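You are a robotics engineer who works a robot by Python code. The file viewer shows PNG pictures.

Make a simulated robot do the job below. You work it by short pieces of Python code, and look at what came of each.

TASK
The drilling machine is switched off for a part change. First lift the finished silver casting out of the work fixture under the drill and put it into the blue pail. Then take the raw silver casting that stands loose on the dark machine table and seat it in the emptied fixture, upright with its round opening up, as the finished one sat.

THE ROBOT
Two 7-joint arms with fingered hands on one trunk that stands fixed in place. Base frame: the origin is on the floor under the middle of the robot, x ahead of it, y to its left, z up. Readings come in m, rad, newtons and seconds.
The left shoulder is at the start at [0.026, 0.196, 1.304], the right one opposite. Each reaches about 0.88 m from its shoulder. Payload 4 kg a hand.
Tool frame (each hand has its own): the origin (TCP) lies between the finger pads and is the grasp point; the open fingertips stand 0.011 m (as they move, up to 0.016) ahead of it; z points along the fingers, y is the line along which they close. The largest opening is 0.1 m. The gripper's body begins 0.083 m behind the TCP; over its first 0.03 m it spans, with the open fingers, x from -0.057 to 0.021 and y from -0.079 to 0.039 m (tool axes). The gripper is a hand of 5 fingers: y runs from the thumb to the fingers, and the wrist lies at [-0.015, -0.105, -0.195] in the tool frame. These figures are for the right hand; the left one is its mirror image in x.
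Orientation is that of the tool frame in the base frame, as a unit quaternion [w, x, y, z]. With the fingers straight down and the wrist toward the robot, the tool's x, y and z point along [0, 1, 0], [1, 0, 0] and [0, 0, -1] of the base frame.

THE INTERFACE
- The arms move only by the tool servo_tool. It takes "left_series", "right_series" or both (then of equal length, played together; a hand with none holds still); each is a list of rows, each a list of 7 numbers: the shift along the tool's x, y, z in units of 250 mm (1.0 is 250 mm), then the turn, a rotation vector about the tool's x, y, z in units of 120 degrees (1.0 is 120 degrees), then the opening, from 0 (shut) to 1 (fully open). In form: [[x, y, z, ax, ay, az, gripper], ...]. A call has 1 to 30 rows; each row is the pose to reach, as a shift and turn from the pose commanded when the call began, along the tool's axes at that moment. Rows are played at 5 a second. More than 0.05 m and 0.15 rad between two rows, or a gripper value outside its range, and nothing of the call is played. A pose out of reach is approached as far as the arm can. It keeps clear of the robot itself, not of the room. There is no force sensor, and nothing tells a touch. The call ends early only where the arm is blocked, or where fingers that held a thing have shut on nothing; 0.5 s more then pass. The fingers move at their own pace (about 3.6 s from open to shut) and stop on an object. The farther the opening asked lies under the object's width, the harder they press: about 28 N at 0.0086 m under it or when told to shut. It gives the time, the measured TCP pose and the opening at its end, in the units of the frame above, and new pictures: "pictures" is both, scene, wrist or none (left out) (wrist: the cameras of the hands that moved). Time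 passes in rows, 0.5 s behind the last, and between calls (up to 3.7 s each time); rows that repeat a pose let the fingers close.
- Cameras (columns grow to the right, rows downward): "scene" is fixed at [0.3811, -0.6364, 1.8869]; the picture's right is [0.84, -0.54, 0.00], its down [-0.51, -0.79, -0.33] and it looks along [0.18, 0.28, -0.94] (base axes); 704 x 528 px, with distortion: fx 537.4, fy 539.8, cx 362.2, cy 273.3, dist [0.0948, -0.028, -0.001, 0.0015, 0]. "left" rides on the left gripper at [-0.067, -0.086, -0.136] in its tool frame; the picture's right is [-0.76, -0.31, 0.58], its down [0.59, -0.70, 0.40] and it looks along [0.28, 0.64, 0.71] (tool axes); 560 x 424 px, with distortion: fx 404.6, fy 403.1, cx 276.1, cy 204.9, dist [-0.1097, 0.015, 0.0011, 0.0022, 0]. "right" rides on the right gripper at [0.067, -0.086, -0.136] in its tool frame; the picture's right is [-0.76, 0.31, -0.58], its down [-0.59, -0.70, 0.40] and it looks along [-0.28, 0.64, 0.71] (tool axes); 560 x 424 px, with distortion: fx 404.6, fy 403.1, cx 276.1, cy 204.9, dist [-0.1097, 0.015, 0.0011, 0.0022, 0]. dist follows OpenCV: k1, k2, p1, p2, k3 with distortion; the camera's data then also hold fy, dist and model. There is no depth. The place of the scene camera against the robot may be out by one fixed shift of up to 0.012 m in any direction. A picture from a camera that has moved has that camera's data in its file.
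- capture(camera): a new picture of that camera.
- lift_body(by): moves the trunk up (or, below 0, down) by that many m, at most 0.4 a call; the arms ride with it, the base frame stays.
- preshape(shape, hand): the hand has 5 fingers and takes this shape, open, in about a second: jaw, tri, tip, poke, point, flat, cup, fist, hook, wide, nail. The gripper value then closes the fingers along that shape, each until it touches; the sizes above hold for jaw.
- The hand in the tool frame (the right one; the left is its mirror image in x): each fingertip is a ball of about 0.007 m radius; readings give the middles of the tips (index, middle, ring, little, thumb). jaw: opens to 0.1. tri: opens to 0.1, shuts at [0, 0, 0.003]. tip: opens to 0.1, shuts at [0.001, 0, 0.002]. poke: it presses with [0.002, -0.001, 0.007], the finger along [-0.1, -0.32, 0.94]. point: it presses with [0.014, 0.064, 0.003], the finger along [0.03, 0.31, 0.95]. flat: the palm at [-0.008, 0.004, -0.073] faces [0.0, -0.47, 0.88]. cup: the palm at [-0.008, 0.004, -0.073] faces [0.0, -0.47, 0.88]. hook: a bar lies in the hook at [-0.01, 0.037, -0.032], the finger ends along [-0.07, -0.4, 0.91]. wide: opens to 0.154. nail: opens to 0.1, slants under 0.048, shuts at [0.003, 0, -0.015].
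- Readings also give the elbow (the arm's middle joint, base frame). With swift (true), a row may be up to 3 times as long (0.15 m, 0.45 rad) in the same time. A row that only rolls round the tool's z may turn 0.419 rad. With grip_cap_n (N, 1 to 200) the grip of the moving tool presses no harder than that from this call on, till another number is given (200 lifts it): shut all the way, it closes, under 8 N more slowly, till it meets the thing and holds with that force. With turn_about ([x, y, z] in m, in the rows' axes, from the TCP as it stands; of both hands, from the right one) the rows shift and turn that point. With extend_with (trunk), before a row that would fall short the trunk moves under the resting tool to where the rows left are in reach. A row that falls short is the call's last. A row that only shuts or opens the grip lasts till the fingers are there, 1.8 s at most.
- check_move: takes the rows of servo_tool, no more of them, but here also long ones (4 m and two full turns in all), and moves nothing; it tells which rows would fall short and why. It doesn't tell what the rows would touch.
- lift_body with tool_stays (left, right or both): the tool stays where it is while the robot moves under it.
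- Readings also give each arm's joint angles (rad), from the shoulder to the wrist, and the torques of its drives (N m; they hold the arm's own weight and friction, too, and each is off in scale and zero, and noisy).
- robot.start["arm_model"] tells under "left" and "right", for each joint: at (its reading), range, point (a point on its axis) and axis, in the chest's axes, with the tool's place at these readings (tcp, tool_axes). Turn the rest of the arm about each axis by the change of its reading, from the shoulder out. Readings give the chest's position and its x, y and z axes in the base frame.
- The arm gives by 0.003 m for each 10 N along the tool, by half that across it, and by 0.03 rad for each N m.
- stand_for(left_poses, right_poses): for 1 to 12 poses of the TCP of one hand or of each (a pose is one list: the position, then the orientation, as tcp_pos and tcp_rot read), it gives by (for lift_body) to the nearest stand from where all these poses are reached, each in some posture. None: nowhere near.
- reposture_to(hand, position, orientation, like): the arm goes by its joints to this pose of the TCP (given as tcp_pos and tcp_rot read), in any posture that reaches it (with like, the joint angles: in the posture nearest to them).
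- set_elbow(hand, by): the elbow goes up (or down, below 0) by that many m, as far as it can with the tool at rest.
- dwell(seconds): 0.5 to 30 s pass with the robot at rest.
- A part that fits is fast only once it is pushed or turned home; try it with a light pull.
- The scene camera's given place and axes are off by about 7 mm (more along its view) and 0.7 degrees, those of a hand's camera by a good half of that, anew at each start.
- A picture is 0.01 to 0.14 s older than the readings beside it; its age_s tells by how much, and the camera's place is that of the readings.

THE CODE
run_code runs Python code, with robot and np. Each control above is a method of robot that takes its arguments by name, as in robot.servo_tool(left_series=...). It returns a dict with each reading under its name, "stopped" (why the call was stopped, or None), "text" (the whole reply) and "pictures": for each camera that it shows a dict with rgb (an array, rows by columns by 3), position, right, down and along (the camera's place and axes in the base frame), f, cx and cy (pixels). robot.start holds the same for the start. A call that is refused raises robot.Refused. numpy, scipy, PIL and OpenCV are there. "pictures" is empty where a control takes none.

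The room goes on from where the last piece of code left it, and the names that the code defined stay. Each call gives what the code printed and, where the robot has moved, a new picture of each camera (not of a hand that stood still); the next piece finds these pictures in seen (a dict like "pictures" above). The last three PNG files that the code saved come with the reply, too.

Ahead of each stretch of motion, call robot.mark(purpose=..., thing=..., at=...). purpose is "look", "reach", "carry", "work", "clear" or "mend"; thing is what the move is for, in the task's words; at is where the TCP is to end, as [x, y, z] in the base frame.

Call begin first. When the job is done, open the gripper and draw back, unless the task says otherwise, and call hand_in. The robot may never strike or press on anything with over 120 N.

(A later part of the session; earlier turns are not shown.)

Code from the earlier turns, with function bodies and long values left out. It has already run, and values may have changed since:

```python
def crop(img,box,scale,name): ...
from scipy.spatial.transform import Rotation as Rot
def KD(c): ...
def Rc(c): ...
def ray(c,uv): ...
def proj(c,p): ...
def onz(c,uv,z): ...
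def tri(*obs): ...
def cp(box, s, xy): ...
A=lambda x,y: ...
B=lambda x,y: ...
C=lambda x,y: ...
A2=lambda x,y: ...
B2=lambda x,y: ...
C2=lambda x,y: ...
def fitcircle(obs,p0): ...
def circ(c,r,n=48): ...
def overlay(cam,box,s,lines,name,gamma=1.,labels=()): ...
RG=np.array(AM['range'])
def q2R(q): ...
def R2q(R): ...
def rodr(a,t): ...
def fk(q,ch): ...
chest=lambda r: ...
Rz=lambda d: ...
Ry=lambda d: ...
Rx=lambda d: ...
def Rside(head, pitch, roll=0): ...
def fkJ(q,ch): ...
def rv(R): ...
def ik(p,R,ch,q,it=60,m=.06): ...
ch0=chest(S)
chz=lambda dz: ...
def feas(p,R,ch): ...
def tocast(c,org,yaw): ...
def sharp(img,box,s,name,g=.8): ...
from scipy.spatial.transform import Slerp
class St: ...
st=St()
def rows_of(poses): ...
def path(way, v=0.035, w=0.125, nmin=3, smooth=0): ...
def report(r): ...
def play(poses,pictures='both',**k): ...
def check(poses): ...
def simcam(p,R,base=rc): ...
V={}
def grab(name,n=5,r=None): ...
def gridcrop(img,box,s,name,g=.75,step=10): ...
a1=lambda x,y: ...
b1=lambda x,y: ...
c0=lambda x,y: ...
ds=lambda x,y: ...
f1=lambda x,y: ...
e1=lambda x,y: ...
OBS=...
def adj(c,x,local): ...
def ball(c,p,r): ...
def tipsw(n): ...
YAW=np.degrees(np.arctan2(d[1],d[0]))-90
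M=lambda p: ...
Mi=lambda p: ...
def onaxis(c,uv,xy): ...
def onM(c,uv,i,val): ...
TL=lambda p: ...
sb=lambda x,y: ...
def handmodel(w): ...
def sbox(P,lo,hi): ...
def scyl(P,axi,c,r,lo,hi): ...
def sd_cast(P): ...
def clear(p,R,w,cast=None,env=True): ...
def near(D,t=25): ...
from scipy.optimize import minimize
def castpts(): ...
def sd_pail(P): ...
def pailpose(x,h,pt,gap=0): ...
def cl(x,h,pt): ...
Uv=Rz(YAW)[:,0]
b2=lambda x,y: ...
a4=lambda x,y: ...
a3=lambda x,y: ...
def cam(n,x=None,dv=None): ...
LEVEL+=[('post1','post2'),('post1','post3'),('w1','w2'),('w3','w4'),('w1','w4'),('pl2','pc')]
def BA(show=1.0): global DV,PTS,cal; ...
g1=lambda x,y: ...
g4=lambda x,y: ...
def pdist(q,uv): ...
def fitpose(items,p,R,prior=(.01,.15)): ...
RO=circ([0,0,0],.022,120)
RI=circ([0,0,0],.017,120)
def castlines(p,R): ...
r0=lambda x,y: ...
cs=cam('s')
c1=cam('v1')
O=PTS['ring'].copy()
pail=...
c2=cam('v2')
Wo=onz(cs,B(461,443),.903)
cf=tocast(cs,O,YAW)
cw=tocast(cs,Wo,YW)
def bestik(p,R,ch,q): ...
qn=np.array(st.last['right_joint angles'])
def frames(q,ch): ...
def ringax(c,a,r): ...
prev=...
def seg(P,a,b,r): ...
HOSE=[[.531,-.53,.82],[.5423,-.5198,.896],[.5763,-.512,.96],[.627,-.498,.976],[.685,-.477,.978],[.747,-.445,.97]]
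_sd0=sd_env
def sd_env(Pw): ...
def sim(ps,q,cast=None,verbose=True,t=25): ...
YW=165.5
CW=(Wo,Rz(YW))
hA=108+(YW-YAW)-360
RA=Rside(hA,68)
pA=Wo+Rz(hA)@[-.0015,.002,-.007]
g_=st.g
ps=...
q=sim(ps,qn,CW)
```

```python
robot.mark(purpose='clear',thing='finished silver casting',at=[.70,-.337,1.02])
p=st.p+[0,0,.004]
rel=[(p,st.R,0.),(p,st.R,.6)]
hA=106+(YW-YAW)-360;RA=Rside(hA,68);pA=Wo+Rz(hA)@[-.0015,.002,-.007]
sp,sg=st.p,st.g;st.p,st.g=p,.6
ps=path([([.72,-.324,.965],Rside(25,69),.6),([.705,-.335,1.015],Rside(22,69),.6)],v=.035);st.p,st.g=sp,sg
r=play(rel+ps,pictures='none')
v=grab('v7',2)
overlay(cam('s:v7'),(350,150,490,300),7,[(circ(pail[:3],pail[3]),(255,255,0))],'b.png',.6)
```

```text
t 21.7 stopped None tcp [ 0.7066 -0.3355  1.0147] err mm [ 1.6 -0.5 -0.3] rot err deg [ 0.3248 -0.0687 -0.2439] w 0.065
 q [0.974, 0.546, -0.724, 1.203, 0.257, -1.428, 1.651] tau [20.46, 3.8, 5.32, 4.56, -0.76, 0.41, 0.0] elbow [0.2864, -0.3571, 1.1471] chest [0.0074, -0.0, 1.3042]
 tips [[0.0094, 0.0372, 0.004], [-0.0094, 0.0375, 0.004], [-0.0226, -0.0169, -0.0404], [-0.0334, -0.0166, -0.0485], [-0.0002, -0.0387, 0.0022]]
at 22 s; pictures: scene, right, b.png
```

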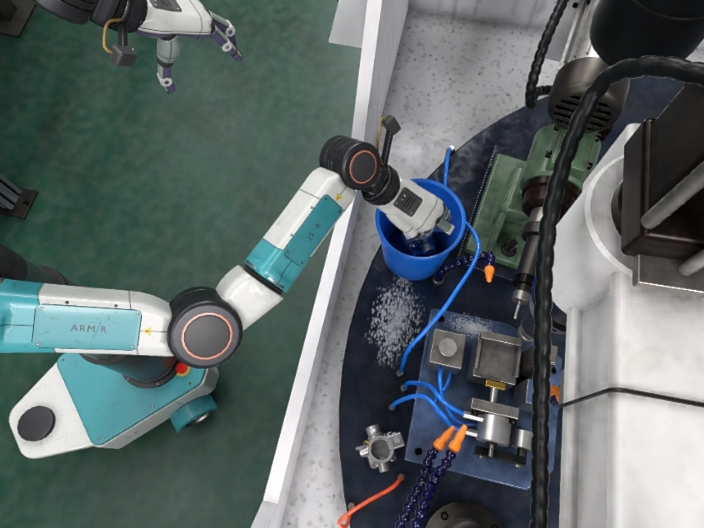

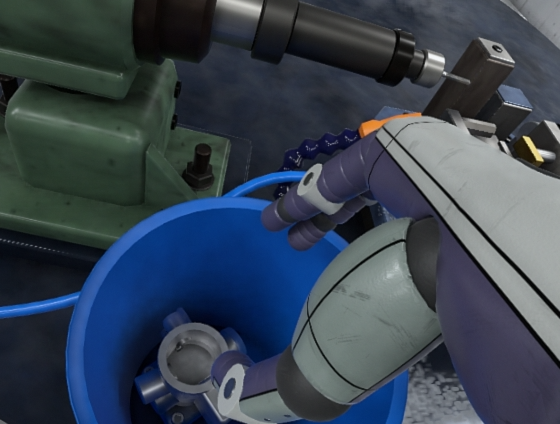

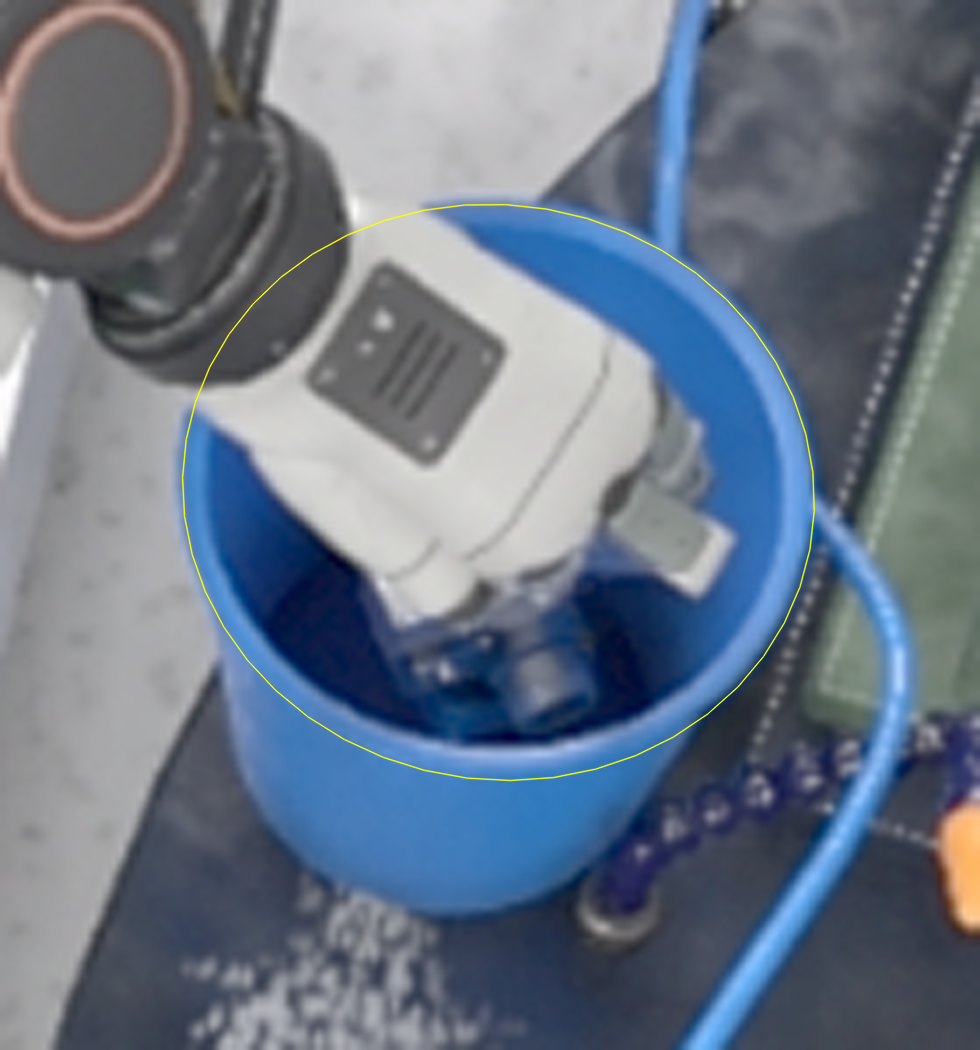

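```python
robot.mark(purpose='reach',thing='raw silver casting',at=[float(a) for a in pA.round(3)])
pre=pA+Rz(hA)@[-.025,.004,.06]
ps=path([([.62,-.42,1.05],Rside(2,68),.64),([.52,-.51,1.05],Rside(-20,68),.66),([.425,-.588,1.01],Rside(hA+3,68),.66),(pre,RA,.66)],v=.04)
q=sim(ps,np.array(st.last['right_joint angles']),CW,t=30)
r=play(ps,pictures='none')
v=grab('v8');c=cam('v8')
overlay(c,(90,190,340,424),5,castlines(*CW),'a.png',.7)
gridcrop(c['rgb'],(90,190,340,424),5,'b.png')
```

```text
[ 0.697 -0.344  1.02 ] [ 0.96  0.57 -0.72  1.25  0.25 -1.47  1.68] e0.000 arm wall 0.145 {}
[ 0.68  -0.361  1.03 ] [ 0.94  0.61 -0.7   1.32  0.25 -1.54  1.72] e0.000 arm wall 0.148 {}
[ 0.655 -0.386  1.043] [ 0.91  0.67 -0.66  1.41  0.25 -1.64  1.79] e0.000 arm wall 0.152 {}
[ 0.629 -0.411  1.049] [ 0.87  0.72 -0.62  1.48  0.25 -1.72  1.86] e0.000 arm wall 0.154 {}
[ 0.602 -0.437  1.05 ] [ 0.82  0.78 -0.59  1.54  0.25 -1.79  1.93] e0.000 arm wall 0.154 {}
[ 0.574 -0.462  1.05 ] [ 0.77  0.83 -0.55  1.59  0.26 -1.85  2.  ] e0.000 arm wall 0.154 {}
[ 0.546 -0.487  1.05 ] [ 0.71  0.88 -0.5   1.63  0.27 -1.91  2.07] e0.000 arm wall 0.155 {}
[ 0.518 -0.512  1.05 ] [ 0.65  0.93 -0.45  1.66  0.29 -1.96  2.13] e0.000 arm wall 0.157 {}
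[ 0.488 -0.537  1.045] [ 0.62  1.03 -0.47  1.68  0.38 -1.97  2.26] e0.000 arm wall 0.167 {}
[ 0.458 -0.562  1.033] [ 0.53  1.09 -0.44  1.69  0.44 -1.96  2.36] e0.000 arm wall 0.17 {}
[ 0.432 -0.582  1.017] [ 0.44  1.13 -0.39  1.68  0.47 -1.96  2.45] e0.000 arm wall 0.166 {}
[ 0.415 -0.596  0.994] [ 0.36  1.14 -0.37  1.65  0.48 -1.92  2.51] e0.000 arm wall 0.154 {}
[ 0.406 -0.603  0.969] [ 0.31  1.13 -0.37  1.63  0.48 -1.87  2.55] e0.000 arm wall 0.135 {}
[ 0.403 -0.606  0.956] [ 0.3   1.12 -0.37  1.6   0.47 -1.85  2.56] e0.000 arm wall 0.123 {}
t 25.1 stopped None tcp [ 0.4032 -0.6049  0.9567] err mm [0.4031 0.7292 0.7   ] rot err deg [ 0.1636 -0.2499  0.1142] w 0.0671
 q [0.23, 1.038, -0.216, 1.607, 0.36, -1.885, 2.47] tau [10.24, 13.44, 6.39, 3.81, -0.88, -0.25, 0.02] elbow [0.0914, -0.4911, 1.1347] chest [0.0073, -0.0001, 1.3046]
 tips [[0.0086, 0.0395, 0.0042], [-0.0094, 0.0401, 0.0039], [-0.0244, -0.0171, -0.0411], [-0.0339, -0.0158, -0.0492], [0.0, -0.0411, 0.0032]]
at 25 s; pictures: scene, right, a.png, b.png
```

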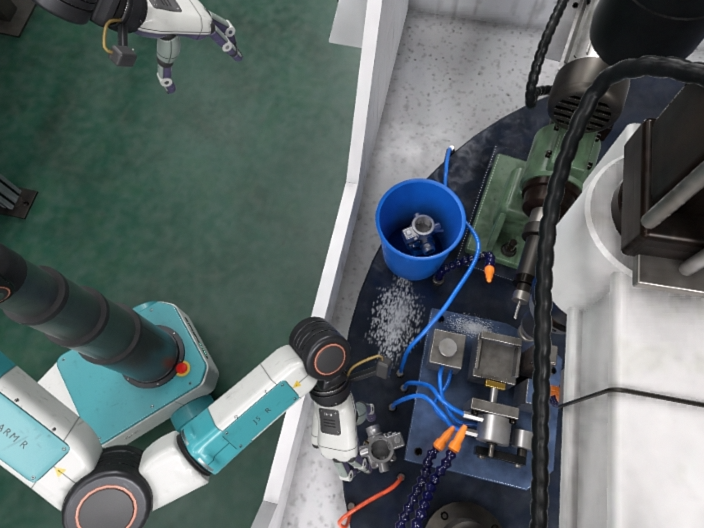

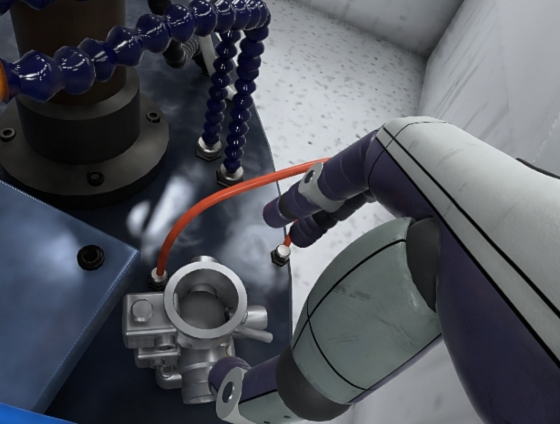

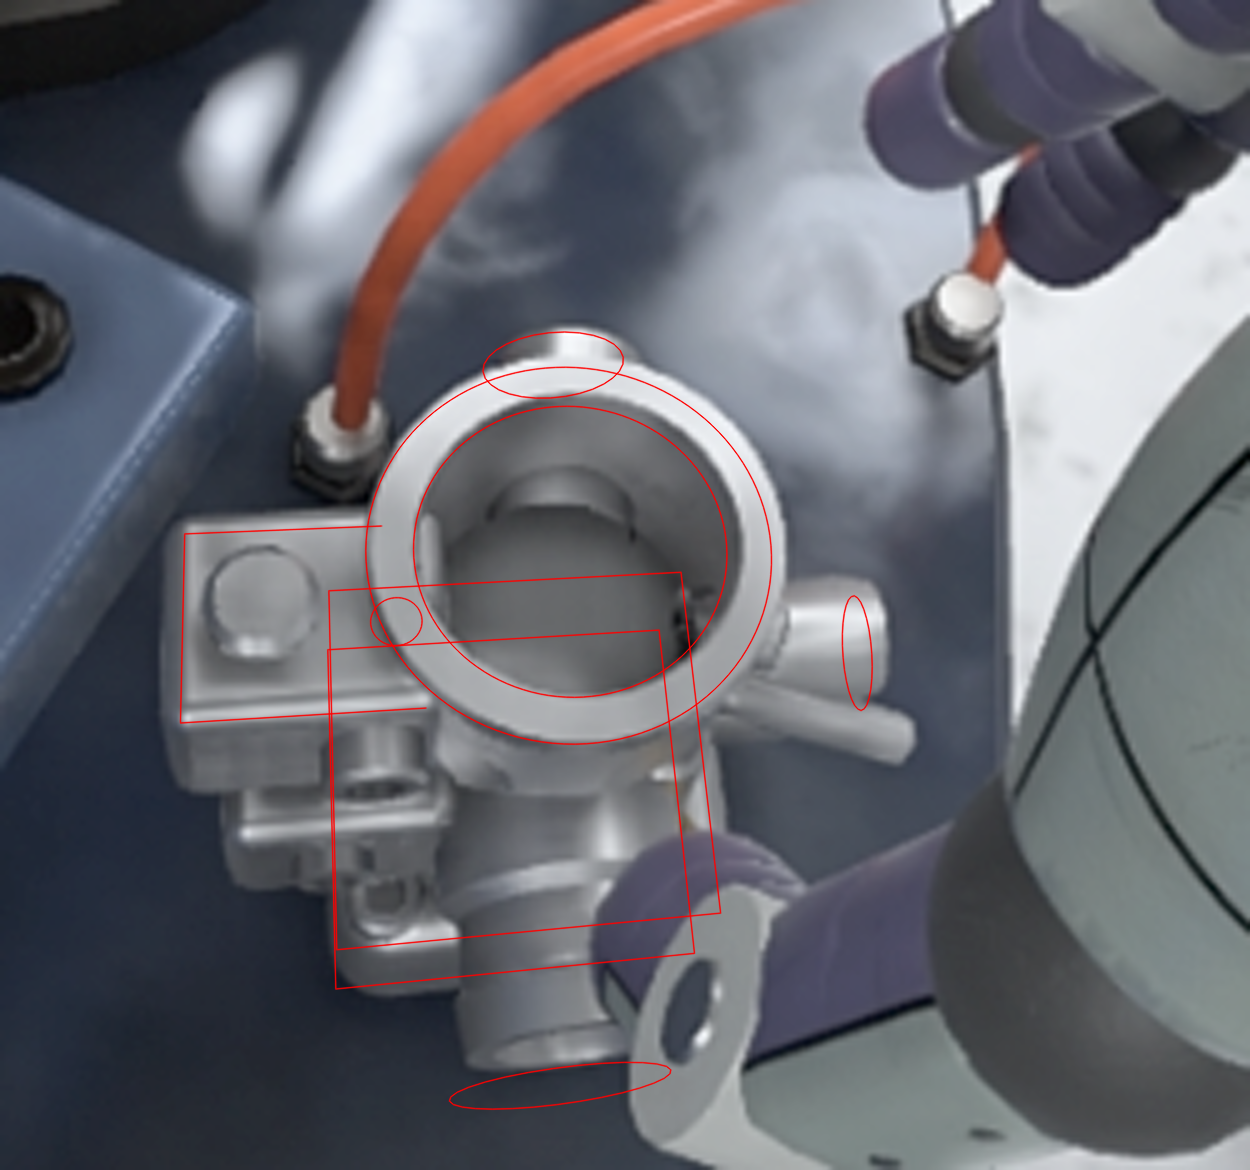

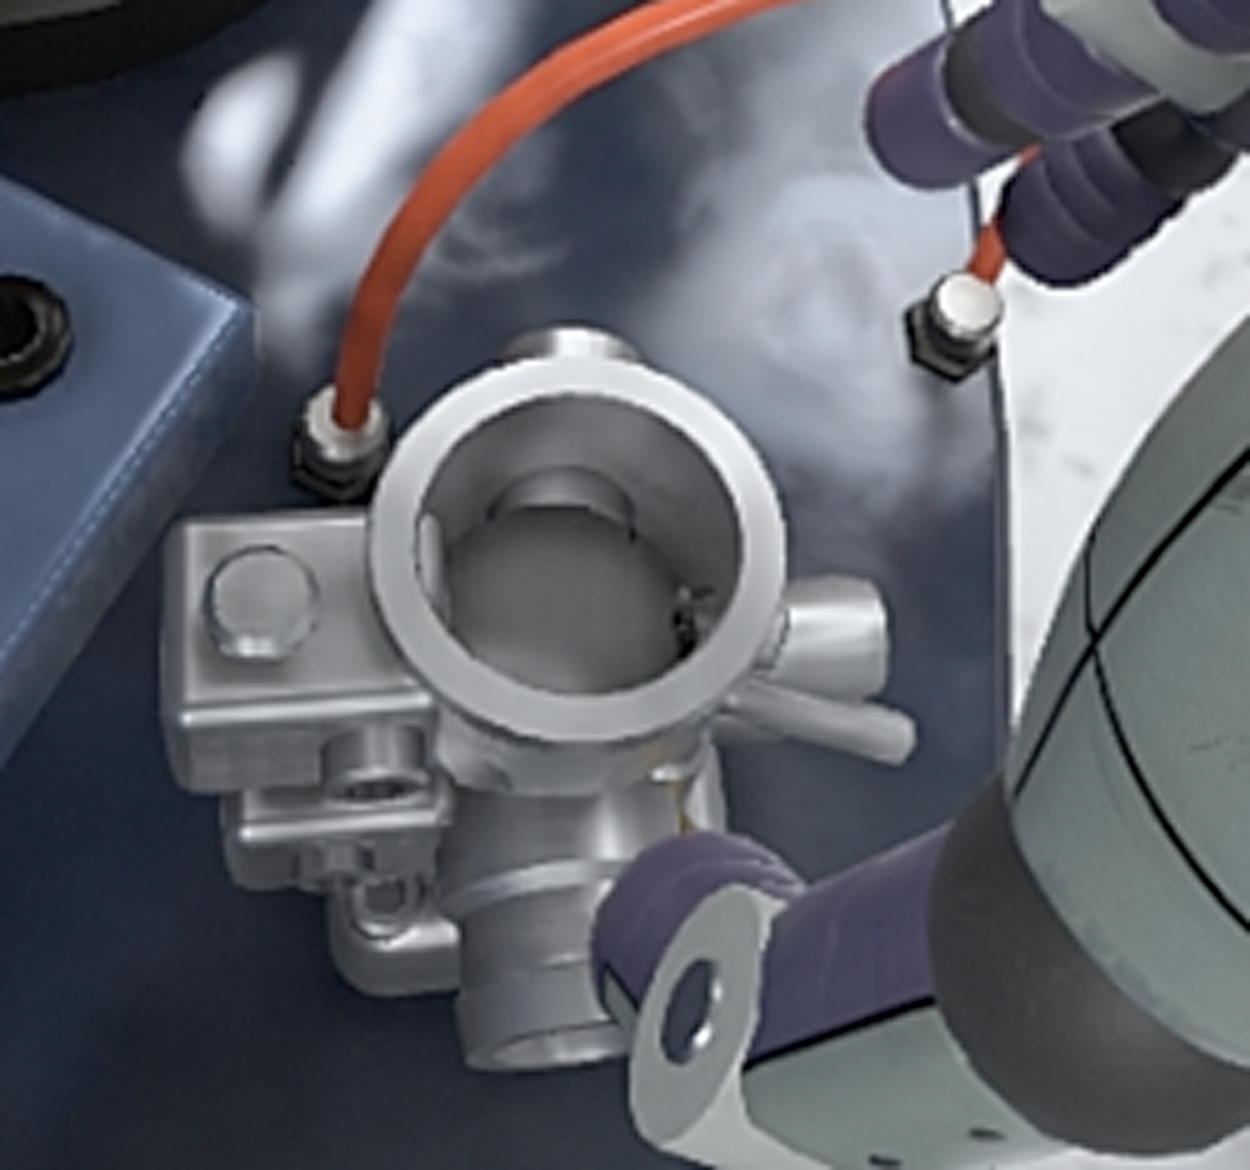

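```python
b8=lambda x,y:cp((90,190),5,(x,y))
OBS['rawlug1']['v8']=b8(184,718)
OBS['rawring']={'s':B(461,443),'v8':b8(578,537)}
OBS['rawdisc']={'s':B(605,362),'v8':b8(263,596)}
OBS['rawlug2']={'s':B(668,406),'v8':b8(186,527)}
OBS['pc2']={'s':B(671,539),'v8':b8(238,303)}
OBS['hole2']={'s':B(795,465),'v8':b8(5,328)}
OBS['redfit']={'s':B(638,695),'v8':b8(346,420)}
LEVEL+=[('pc2','pc')]
BA();cs=cam('s');c1=cam('v1');c8=cam('v8');O=PTS['ring'].copy();Wo=PTS['rawring'].copy();print(O,Wo)
d=PTS['rawlug2']-PTS['rawlug1'];print(np.degrees(np.arctan2(d[1],d[0]))-90+360)
m=(PTS['rawlug2']+PTS['rawlug1'])/2-Wo;m0=(PTS['lug2']+PTS['lug1'])/2-O
YW=YAW+np.degrees(np.arctan2(m[1],m[0])-np.arctan2(m0[1],m0[0]))+360;print(YW)
cw=tocast(c8,Wo,YW);cws=tocast(cs,Wo,YW);cf=tocast(cs,O,YAW);cr=tocast(cam('v0'),O,YAW)
print('lever tip',*tri((cw,b8(908,737)),(cws,B(234,436)),(cf,ds(990,610))))
print('boss end',*tri((cw,b8(874,637)),(cws,B(274,487)),(cf,ds(978,535))))
print('lug boss end',*tri((cw,b8(378,786)),(cf,ds(632,528)),(cr,c0(1222,412))))
print('big end',*tri((cw,b8(560,1045)),(cws,B(378,240)),(cf,ds(712,738))))
print('small top',*tri((cw,b8(570,327)),(cws,B(490,652)),(cf,ds(826,264))))
print('screw2',*tri((cw,b8(390,895)),(cf,ds(612,590)),(cr,c0(1073,500))))
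gridcrop(c8['rgb'],(0,0,330,200),4,'a.png',.55)
gridcrop(V['v0']['scene']['rgb'],(330,410,500,528),8,'b.png',.55)
for u,z in[((436,450),None),((430,456),None),((420,478),None),((408,505),None),((400,527),None)]:
    hr=np.array([(-20,85),(35,74),(100,57),(150,33),(205,14),(260,12)],float)
    zs=np.arange(.9,1.08,.002);d=[abs(pdist(hr,proj(c8,onz(cs,u,z))[0])) for z in zs];print('loc',M(onz(cs,u,zs[np.argmin(d)])),min(d))
```

```text
cal [-4.6815  1.4301  5.8685  0.9487 -0.5883  0.7918  1.1974 -2.3723 -1.1964  1.6927 -2.3371 -1.3663] rms 0.5921948410561112
v0 [ 0.1 -0.1  0.   0.4  1.  -0.5]
v1 [-0.1 -0.2 -0.5  1.1 -0.9  0.1]
v2 [-0.1  0.1 -0.1 -0.7 -1.3 -0.3]
v3 [ 0.7 -0.1  0.1  0.3  1.3 -0.2]
v4 [-0.2  0.4  0.5 -1.  -0.4  0.7]
v8 [ 0.  -0.   0.   0.1  0.2  0.1]
noz [ 0.7168 -0.5039  1.0228] {'s': 1.0, 'v0': 1.5, 'v1': 0.3, 'v4': 0.7}
pc2 [ 0.4449 -0.6649  0.9072] {'s': 1.6, 'v8': 0.2}
[ 0.6626 -0.6135  1.0559] [ 0.4177 -0.6278  0.906 ]
165.96193174194414
165.2060749329655
lever tip [ 0.0412 -0.0159 -0.0285] [0.0003, 0.0006, 0.0006]
boss end [ 0.0368 -0.0046 -0.0234] [0.001, 0.0009, 0.0005]
lug boss end [-0.0222 -0.019  -0.0175] [0.0016, 0.0015, 0.0009]
big end [ 0.0011 -0.0433 -0.0533] [0.0014, 0.0003, 0.0017]
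small top [ 0.0047  0.0374 -0.0217] [0.0008, 0.0009, 0.0003]
screw2 [-0.0178 -0.0203 -0.0635] [0.0006, 0.0009, 0.0004]
loc [-0.0816 -0.1711  1.018 ] 0.4061636631834885
loc [-0.0891 -0.1815  1.018 ] 0.9445100418000587
loc [-0.0985 -0.2151  1.016 ] 0.03715433853943223
loc [-0.1095 -0.255   1.016 ] 0.21431694755976116
loc [-0.1149 -0.2866  1.006 ] 1.4426343695346637
at 25 s; pictures: a.png, b.png
```

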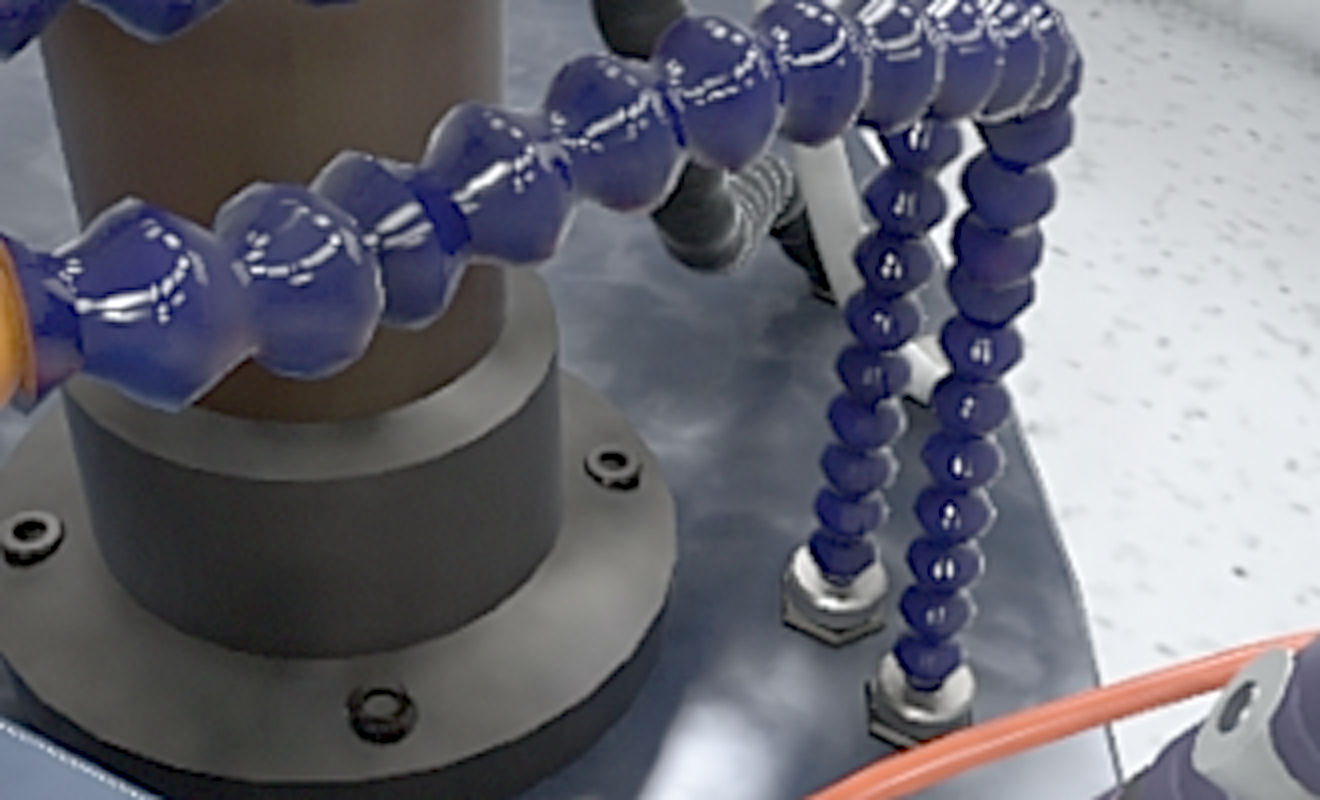

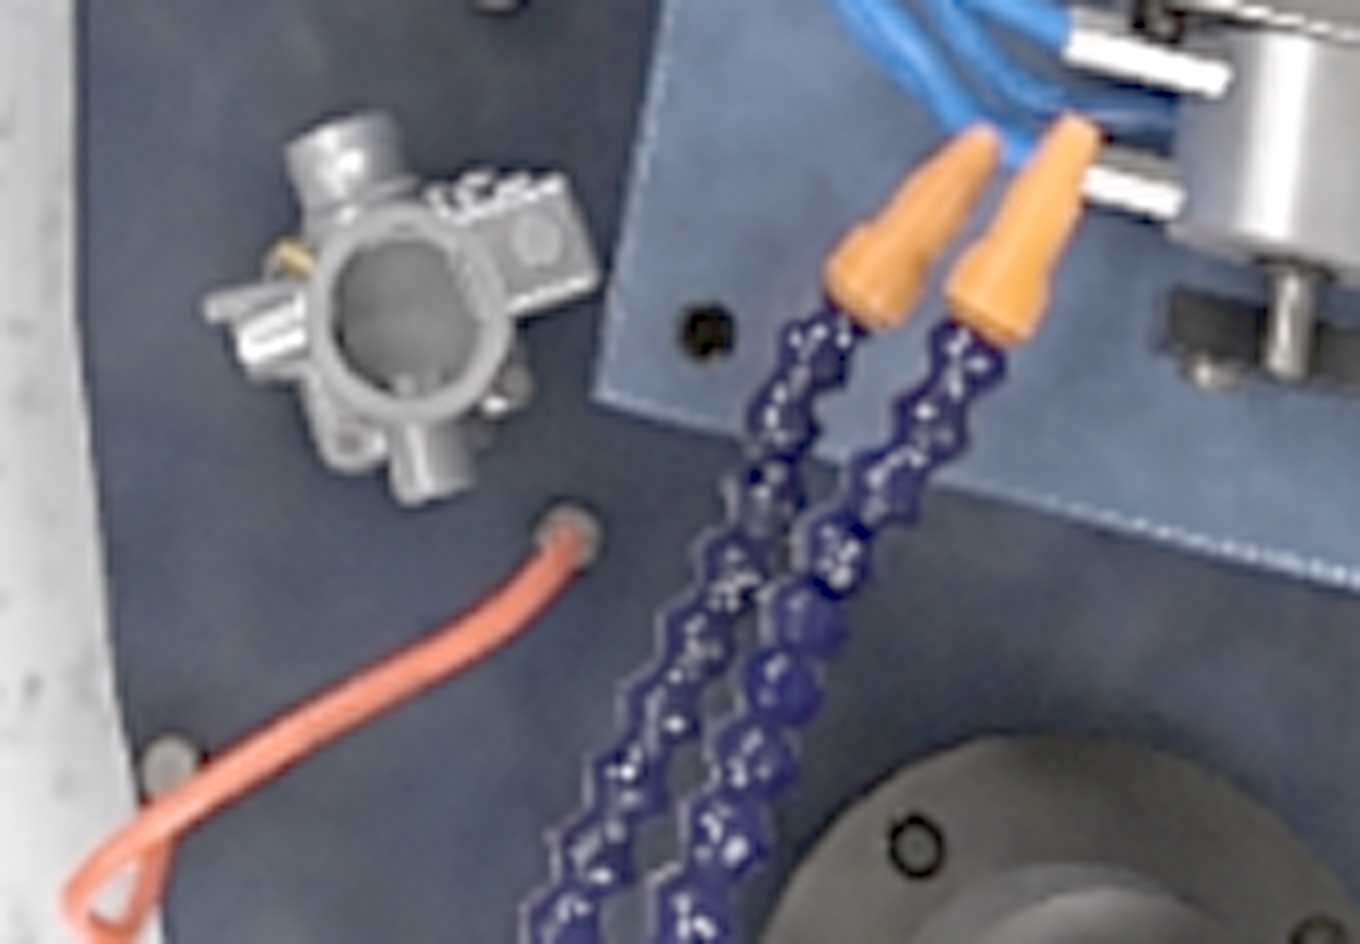

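```python
def sd_cast(P):
    return {'tube':np.minimum(scyl(P,2,[0,0],.0195,-.07,0),scyl(P,2,[0,0],.022,-.004,0)),'lug':np.minimum.reduce([sbox(P,[-.042,-.016,-.055],[-.018,.007,-.006]),scyl(P,2,[-.033,-.0044],.006,-.01,-.001),scyl(P,1,[-.022,-.0175],.005,-.02,0)]),
    'small':scyl(P,1,[.003,-.028],.009,0,.036),'big':scyl(P,1,[0,-.052],.014,-.045,0),'boss':scyl(P,0,[-.0046,-.0235],.0072,0,.038),'lever':seg(P,[.018,-.0105,-.0285],[.04,-.016,-.0285],.0032),'base':sbox(P,[-.025,-.025,-.093],[.025,.025,-.068])}
def sd_env(Pw):
    D=_sd0(Pw);P=(Pw-[O[0],O[1],0])@Rz(YAW)
    D['wall']=sbox(P,[-.333,-.6,0],[-.304,.3,.96]);D['plate']=sbox(P,[-.12,-.193,.885],[.12,.09,.909])
    D['wall2']=seg(P,[-.318,-.3,.945],[-.318,-.6,1.15],.018)
    D['hose']=np.minimum.reduce([seg(Pw,a,b,.005) for a,b in zip(HOSE,HOSE[1:])])
    D['hose2']=sbox(P,[-.14,-.125,.85],[-.03,-.035,.985])
    D['pail']=np.hypot(np.linalg.norm(Pw[:,:2]-pail[:2],axis=1)-.081,Pw[:,2]-.973)-.004
    D['loc']=np.minimum.reduce([seg(P,[-.06,-.125,1.018],[-.089,-.18,1.018],.01),seg(P,[-.089,-.18,1.018],[-.117,-.29,1.012],.01),seg(P,[-.047,-.12,1.04],[-.1,-.27,1.04],.012)])
    return D
YW=165.4;CW=(Wo,Rz(YW))
hA=110+(YW-YAW)-360;RA=Rside(hA,68);pA=Wo+Rz(hA)@[-.0015,.002,-.008]
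ps=path([(pA+Rz(hA)@[-.004,0,.025],RA,.66),(pA,RA,.62)],v=.02)
q=sim(ps,np.array(st.last['right_joint angles']),CW,t=20)
print(near(clear(pA-Rz(hA)@[0,.002,0],RA,.039,CW),12))
r=play(ps+[(pA,RA,0.)],pictures='none',grip_cap_n=16)
v=grab('v9');c=cam('v9')
overlay(c,(120,190,360,424),5,castlines(*CW),'a.png',.7)
```

```text
[ 0.405 -0.609  0.952] [ 0.24  1.03 -0.23  1.59  0.35 -1.87  2.46] e0.000 arm wall 0.114 {}
[ 0.409 -0.615  0.943] [ 0.25  1.03 -0.24  1.55  0.34 -1.83  2.44] e0.000 arm wall 0.107 {}
[ 0.413 -0.621  0.929] [ 0.25  1.02 -0.26  1.51  0.33 -1.76  2.42] e0.000 arm wall 0.096 {'tube': (17.0, 'mid')}
[ 0.416 -0.624  0.914] [ 0.26  1.   -0.28  1.47  0.31 -1.72  2.41] e0.000 arm wall 0.082 {'tube': (9.5, 'mid'), 'lug': (17.6, 'th')}
[ 0.417 -0.625  0.904] [ 0.26  0.98 -0.29  1.44  0.3  -1.7   2.41] e0.000 arm wall 0.073 {'tube': (6.8, 'idx'), 'lug': (11.3, 'th'), 'small': (11.1, 'mid')}
[ 0.418 -0.625  0.898] [ 0.26  0.97 -0.3   1.42  0.29 -1.68  2.42] e0.000 arm wall 0.068 {'tube': (6.5, 'idx'), 'lug': (9.1, 'th'), 'small': (5.5, 'idx'), 'boss': (19.9, 'mid')}
{'tube': (-2.3, 'idx'), 'lug': (1.5, 'th'), 'small': (4.0, 'mid'), 'boss': (11.6, 'th')}
t 29.6 stopped None tcp [ 0.4171 -0.6254  0.8972] err mm [-0.7147 -0.0642 -0.7866] rot err deg [ 0.2194 -0.029  -0.4447] w 0.0378
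 q [0.258, 0.965, -0.281, 1.421, 0.283, -1.689, 2.412] tau [10.2, 13.8, 6.23, 3.98, -0.87, -0.1, 0.07] elbow [0.102, -0.4748, 1.1145] chest [0.0074, -0.0002, 1.3046]
 tips [[0.0088, 0.0293, 0.003], [-0.0095, 0.0229, 0.0032], [-0.0243, -0.0179, -0.0457], [-0.0326, -0.0172, -0.0552], [0.0013, -0.0224, 0.0009]]
at 30 s; pictures: scene, right, a.png
```

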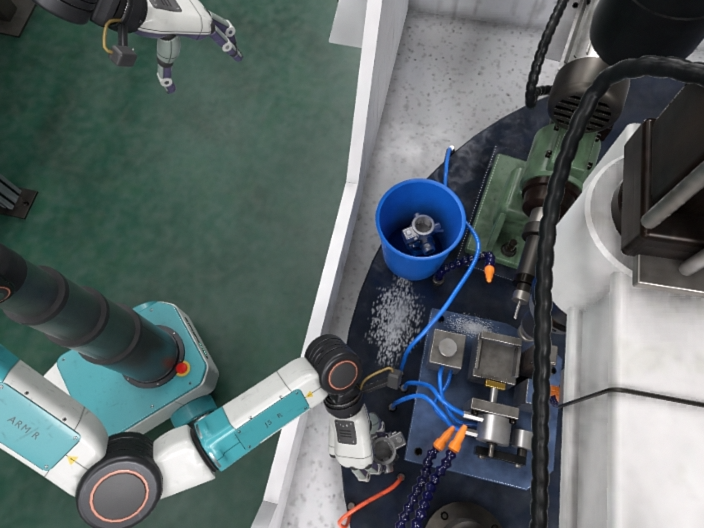

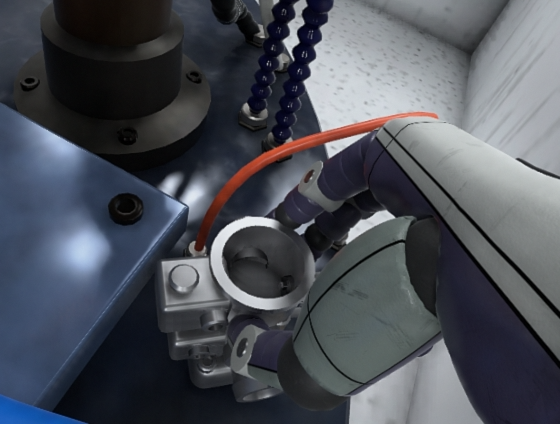

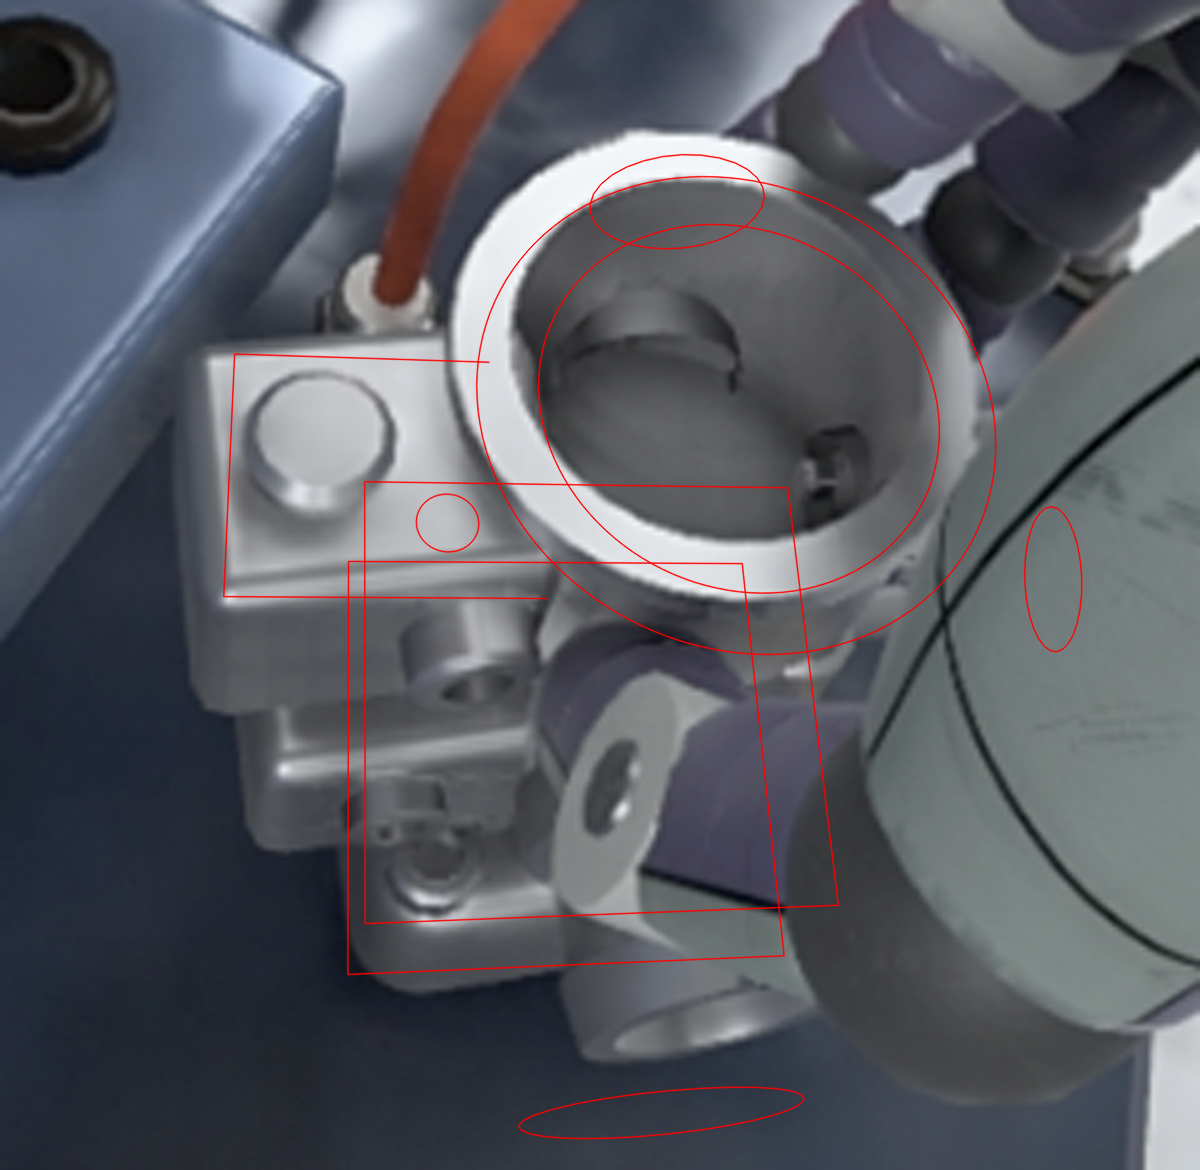

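```python
a9=lambda x,y:cp((120,190),5,(x,y))
toC=lambda p:M(p)-[0,0,O[2]]
LUG1,LUG2,LUGD=[toC(PTS[k]) for k in('lug1','lug2','lugd')];SCR2=np.array([-.0178,-.0195,-.064]);SCR=onM(c1,g1(520,993),2,O[2]-.064)-[0,0,O[2]]
p,R=fitpose([(c,RO,[a9(453,320),a9(760,596),a9(540,165),a9(560,520),a9(900,560),a9(740,142)]),(c,RI,[a9(514,320),a9(680,178),a9(920,400),a9(750,540),a9(570,460)]),(c,LUGD,a9(322,428)),(c,LUG1,a9(227,590)),(c,LUG2,a9(203,352)),(c,SCR2,a9(438,860))],*CW)
print('shift in hand axes',Rz(hA).T@(p-Wo),'rel tcp',Rz(hA).T@(p-v['tcp']),'rot',Rz(hA).T@np.degrees(rv(R@Rz(YW).T)))
TH=80;n=15;ps=[];p0=st.p.copy();ctr=Rz(hA).T@(Wo-p0)
for i in range(1,n+1):
    t=np.clip((i-1)/(n-2),0,1);s=np.interp(t,np.linspace(0,1,14),np.r_[0,np.cumsum([1,2,3,3,3,3,3,3,3,3,3,2,1])]/33)
    z=[.004,.009,.012][i-1] if i<=3 else ([.001,.004,.009][n-i] if i>n-3 else .012)
    h=hA+TH*s;ps.append((Wo-.017*Uv*min(1,1.3*s)-Rz(h)@ctr+[0,0,z],Rside(h,68),0.))
q=sim(ps,np.array(st.last['right_joint angles']),t=30);check(ps)
```

```text
res [ 0.5 -0.1  1.1 -1.3  1.3 -0.7  0.8  0.  -0.2  0.7  0.4  0.2  0.3 -0.7  0.5 -0.1 -0.4 -0.3  0.2]
shift in hand axes [ 0.0031 -0.0017  0.0034] rel tcp [ 0.0052 -0.0032  0.0122] rot [ 2.6012 -0.1387  6.4609]
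[ 0.418 -0.625  0.902] [ 0.26  0.97 -0.28  1.43  0.28 -1.69  2.41] e0.000 arm wall 0.071 {'plate': (27.5, 'idx')}
[ 0.417 -0.625  0.907] [ 0.23  1.   -0.27  1.47  0.3  -1.68  2.39] e0.000 arm wall 0.076 {'plate': (27.1, 'idx')}
[ 0.416 -0.624  0.91 ] [ 0.18  1.04 -0.26  1.52  0.32 -1.62  2.36] e0.000 arm wall 0.078 {'plate': (26.3, 'idx')}
[ 0.414 -0.623  0.91 ] [ 0.09  1.09 -0.23  1.58  0.35 -1.53  2.31] e0.000 arm wall 0.076 {'plate': (25.1, 'idx')}
[ 0.413 -0.621  0.91 ] [-0.    1.15 -0.21  1.62  0.39 -1.41  2.27] e0.000 arm wall 0.075 {'plate': (24.1, 'idx')}
[ 0.411 -0.62   0.91 ] [-0.11  1.22 -0.17  1.66  0.42 -1.29  2.24] e0.000 arm wall 0.075 {'plate': (23.4, 'idx')}
[ 0.409 -0.619  0.91 ] [-0.22  1.28 -0.13  1.68  0.44 -1.15  2.21] e0.000 arm wall 0.075 {'plate': (23.2, 'idx')}
[ 0.408 -0.617  0.91 ] [-0.35  1.36 -0.08  1.69  0.47 -1.    2.19] e0.000 arm wall 0.075 {'plate': (23.6, 'idx')}
[ 0.406 -0.616  0.91 ] [-0.55  1.45  0.02  1.69  0.48 -0.84  2.19] e0.000 arm wall 0.075 {'plate': (24.3, 'idx')}
[ 0.404 -0.615  0.91 ] [-0.78  1.44  0.23  1.68  0.49 -0.71  2.08] e0.000 arm wall 0.075 {'plate': (25.3, 'idx')}
[ 0.404 -0.615  0.91 ] [-0.87  1.41  0.33  1.65  0.54 -0.6   1.91] e0.000 arm wall 0.075 {'plate': (25.4, 'idx')}
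[ 0.403 -0.615  0.91 ] [-0.96  1.42  0.41  1.61  0.64 -0.46  1.73] e0.000 arm wall 0.075 {'plate': (25.1, 'idx')}
[ 0.403 -0.615  0.907] [-1.02  1.44  0.44  1.57  0.72 -0.36  1.61] e0.000 arm wall2 0.07 {'plate': (22.7, 'mid')}
[ 0.403 -0.615  0.902] [-1.04  1.47  0.42  1.54  0.75 -0.3   1.58] e0.000 arm wall2 0.064 {'plate': (20.1, 'mid')}
[ 0.403 -0.615  0.899] [-1.02  1.48  0.39  1.54  0.72 -0.29  1.62] e0.000 arm wall2 0.061 {'plate': (19.5, 'mid')}
15 every row is in reach
right fingertips at the last pose, as now bent (base frame): [[0.429, -0.63, 0.898], [0.412, -0.637, 0.892], [0.361, -0.626, 0.932], [0.354, -0.634, 0.938], [0.39, -0.596, 0.898]]
at 30 s; pictures: scene
```

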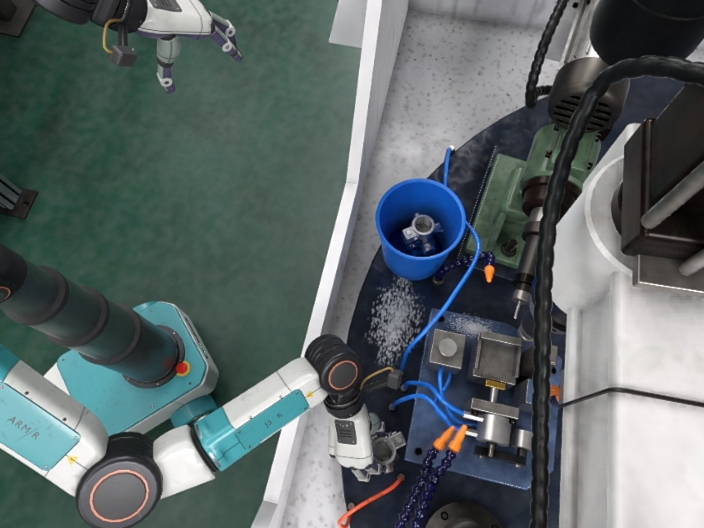

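```python
TH=72;n=14;ps=[]
for i in range(1,n+1):
    t=np.clip((i-1)/(n-2),0,1);s=np.interp(t,np.linspace(0,1,13),np.r_[0,np.cumsum([1,2,3,3,3,3,3,3,3,3,2,1])]/30)
    z=[.004,.009,.012][i-1] if i<=3 else ([0,.003,.008][n-i] if i>n-3 else .012)
    h=hA+TH*s;ps.append((Wo-.016*Uv*min(1,1.3*s)-Rz(h)@ctr+[0,0,z],Rside(h,68),0.))
robot.mark(purpose='carry',thing='raw silver casting',at=[float(a) for a in ps[-1][0].round(3)])
r=play(ps+[(ps[-1][0],ps[-1][1],.64)],pictures='none')
v=grab('v10');c=cam('v10')
W2=Wo-.016*Uv;Y2=YW+TH+6
overlay(c,(120,190,360,424),5,castlines(W2,Rz(Y2)),'a.png',.7)
gridcrop(v['scene']['rgb'],(310,390,420,500),9,'b.png')
```

```text
t 34.1 stopped None tcp [ 0.4042 -0.6142  0.8971] err mm [ 0.0896  1.389  -0.8866] rot err deg [ 0.1782  0.0875 -0.2525] w 0.0643
 q [-0.51, 1.649, -0.302, 1.585, 0.295, -0.353, 2.349] tau [7.09, 14.76, 5.93, -0.68, -0.38, -0.06, 0.05] elbow [0.0621, -0.5415, 1.3058] chest [0.0065, -0.0009, 1.3047]
 tips [[0.0095, 0.0397, 0.0038], [-0.0075, 0.0395, 0.0038], [-0.0243, -0.0166, -0.043], [-0.0332, -0.0165, -0.0514], [0.0011, -0.0395, 0.0029]]
at 34 s; pictures: scene, right, a.png, b.png
```

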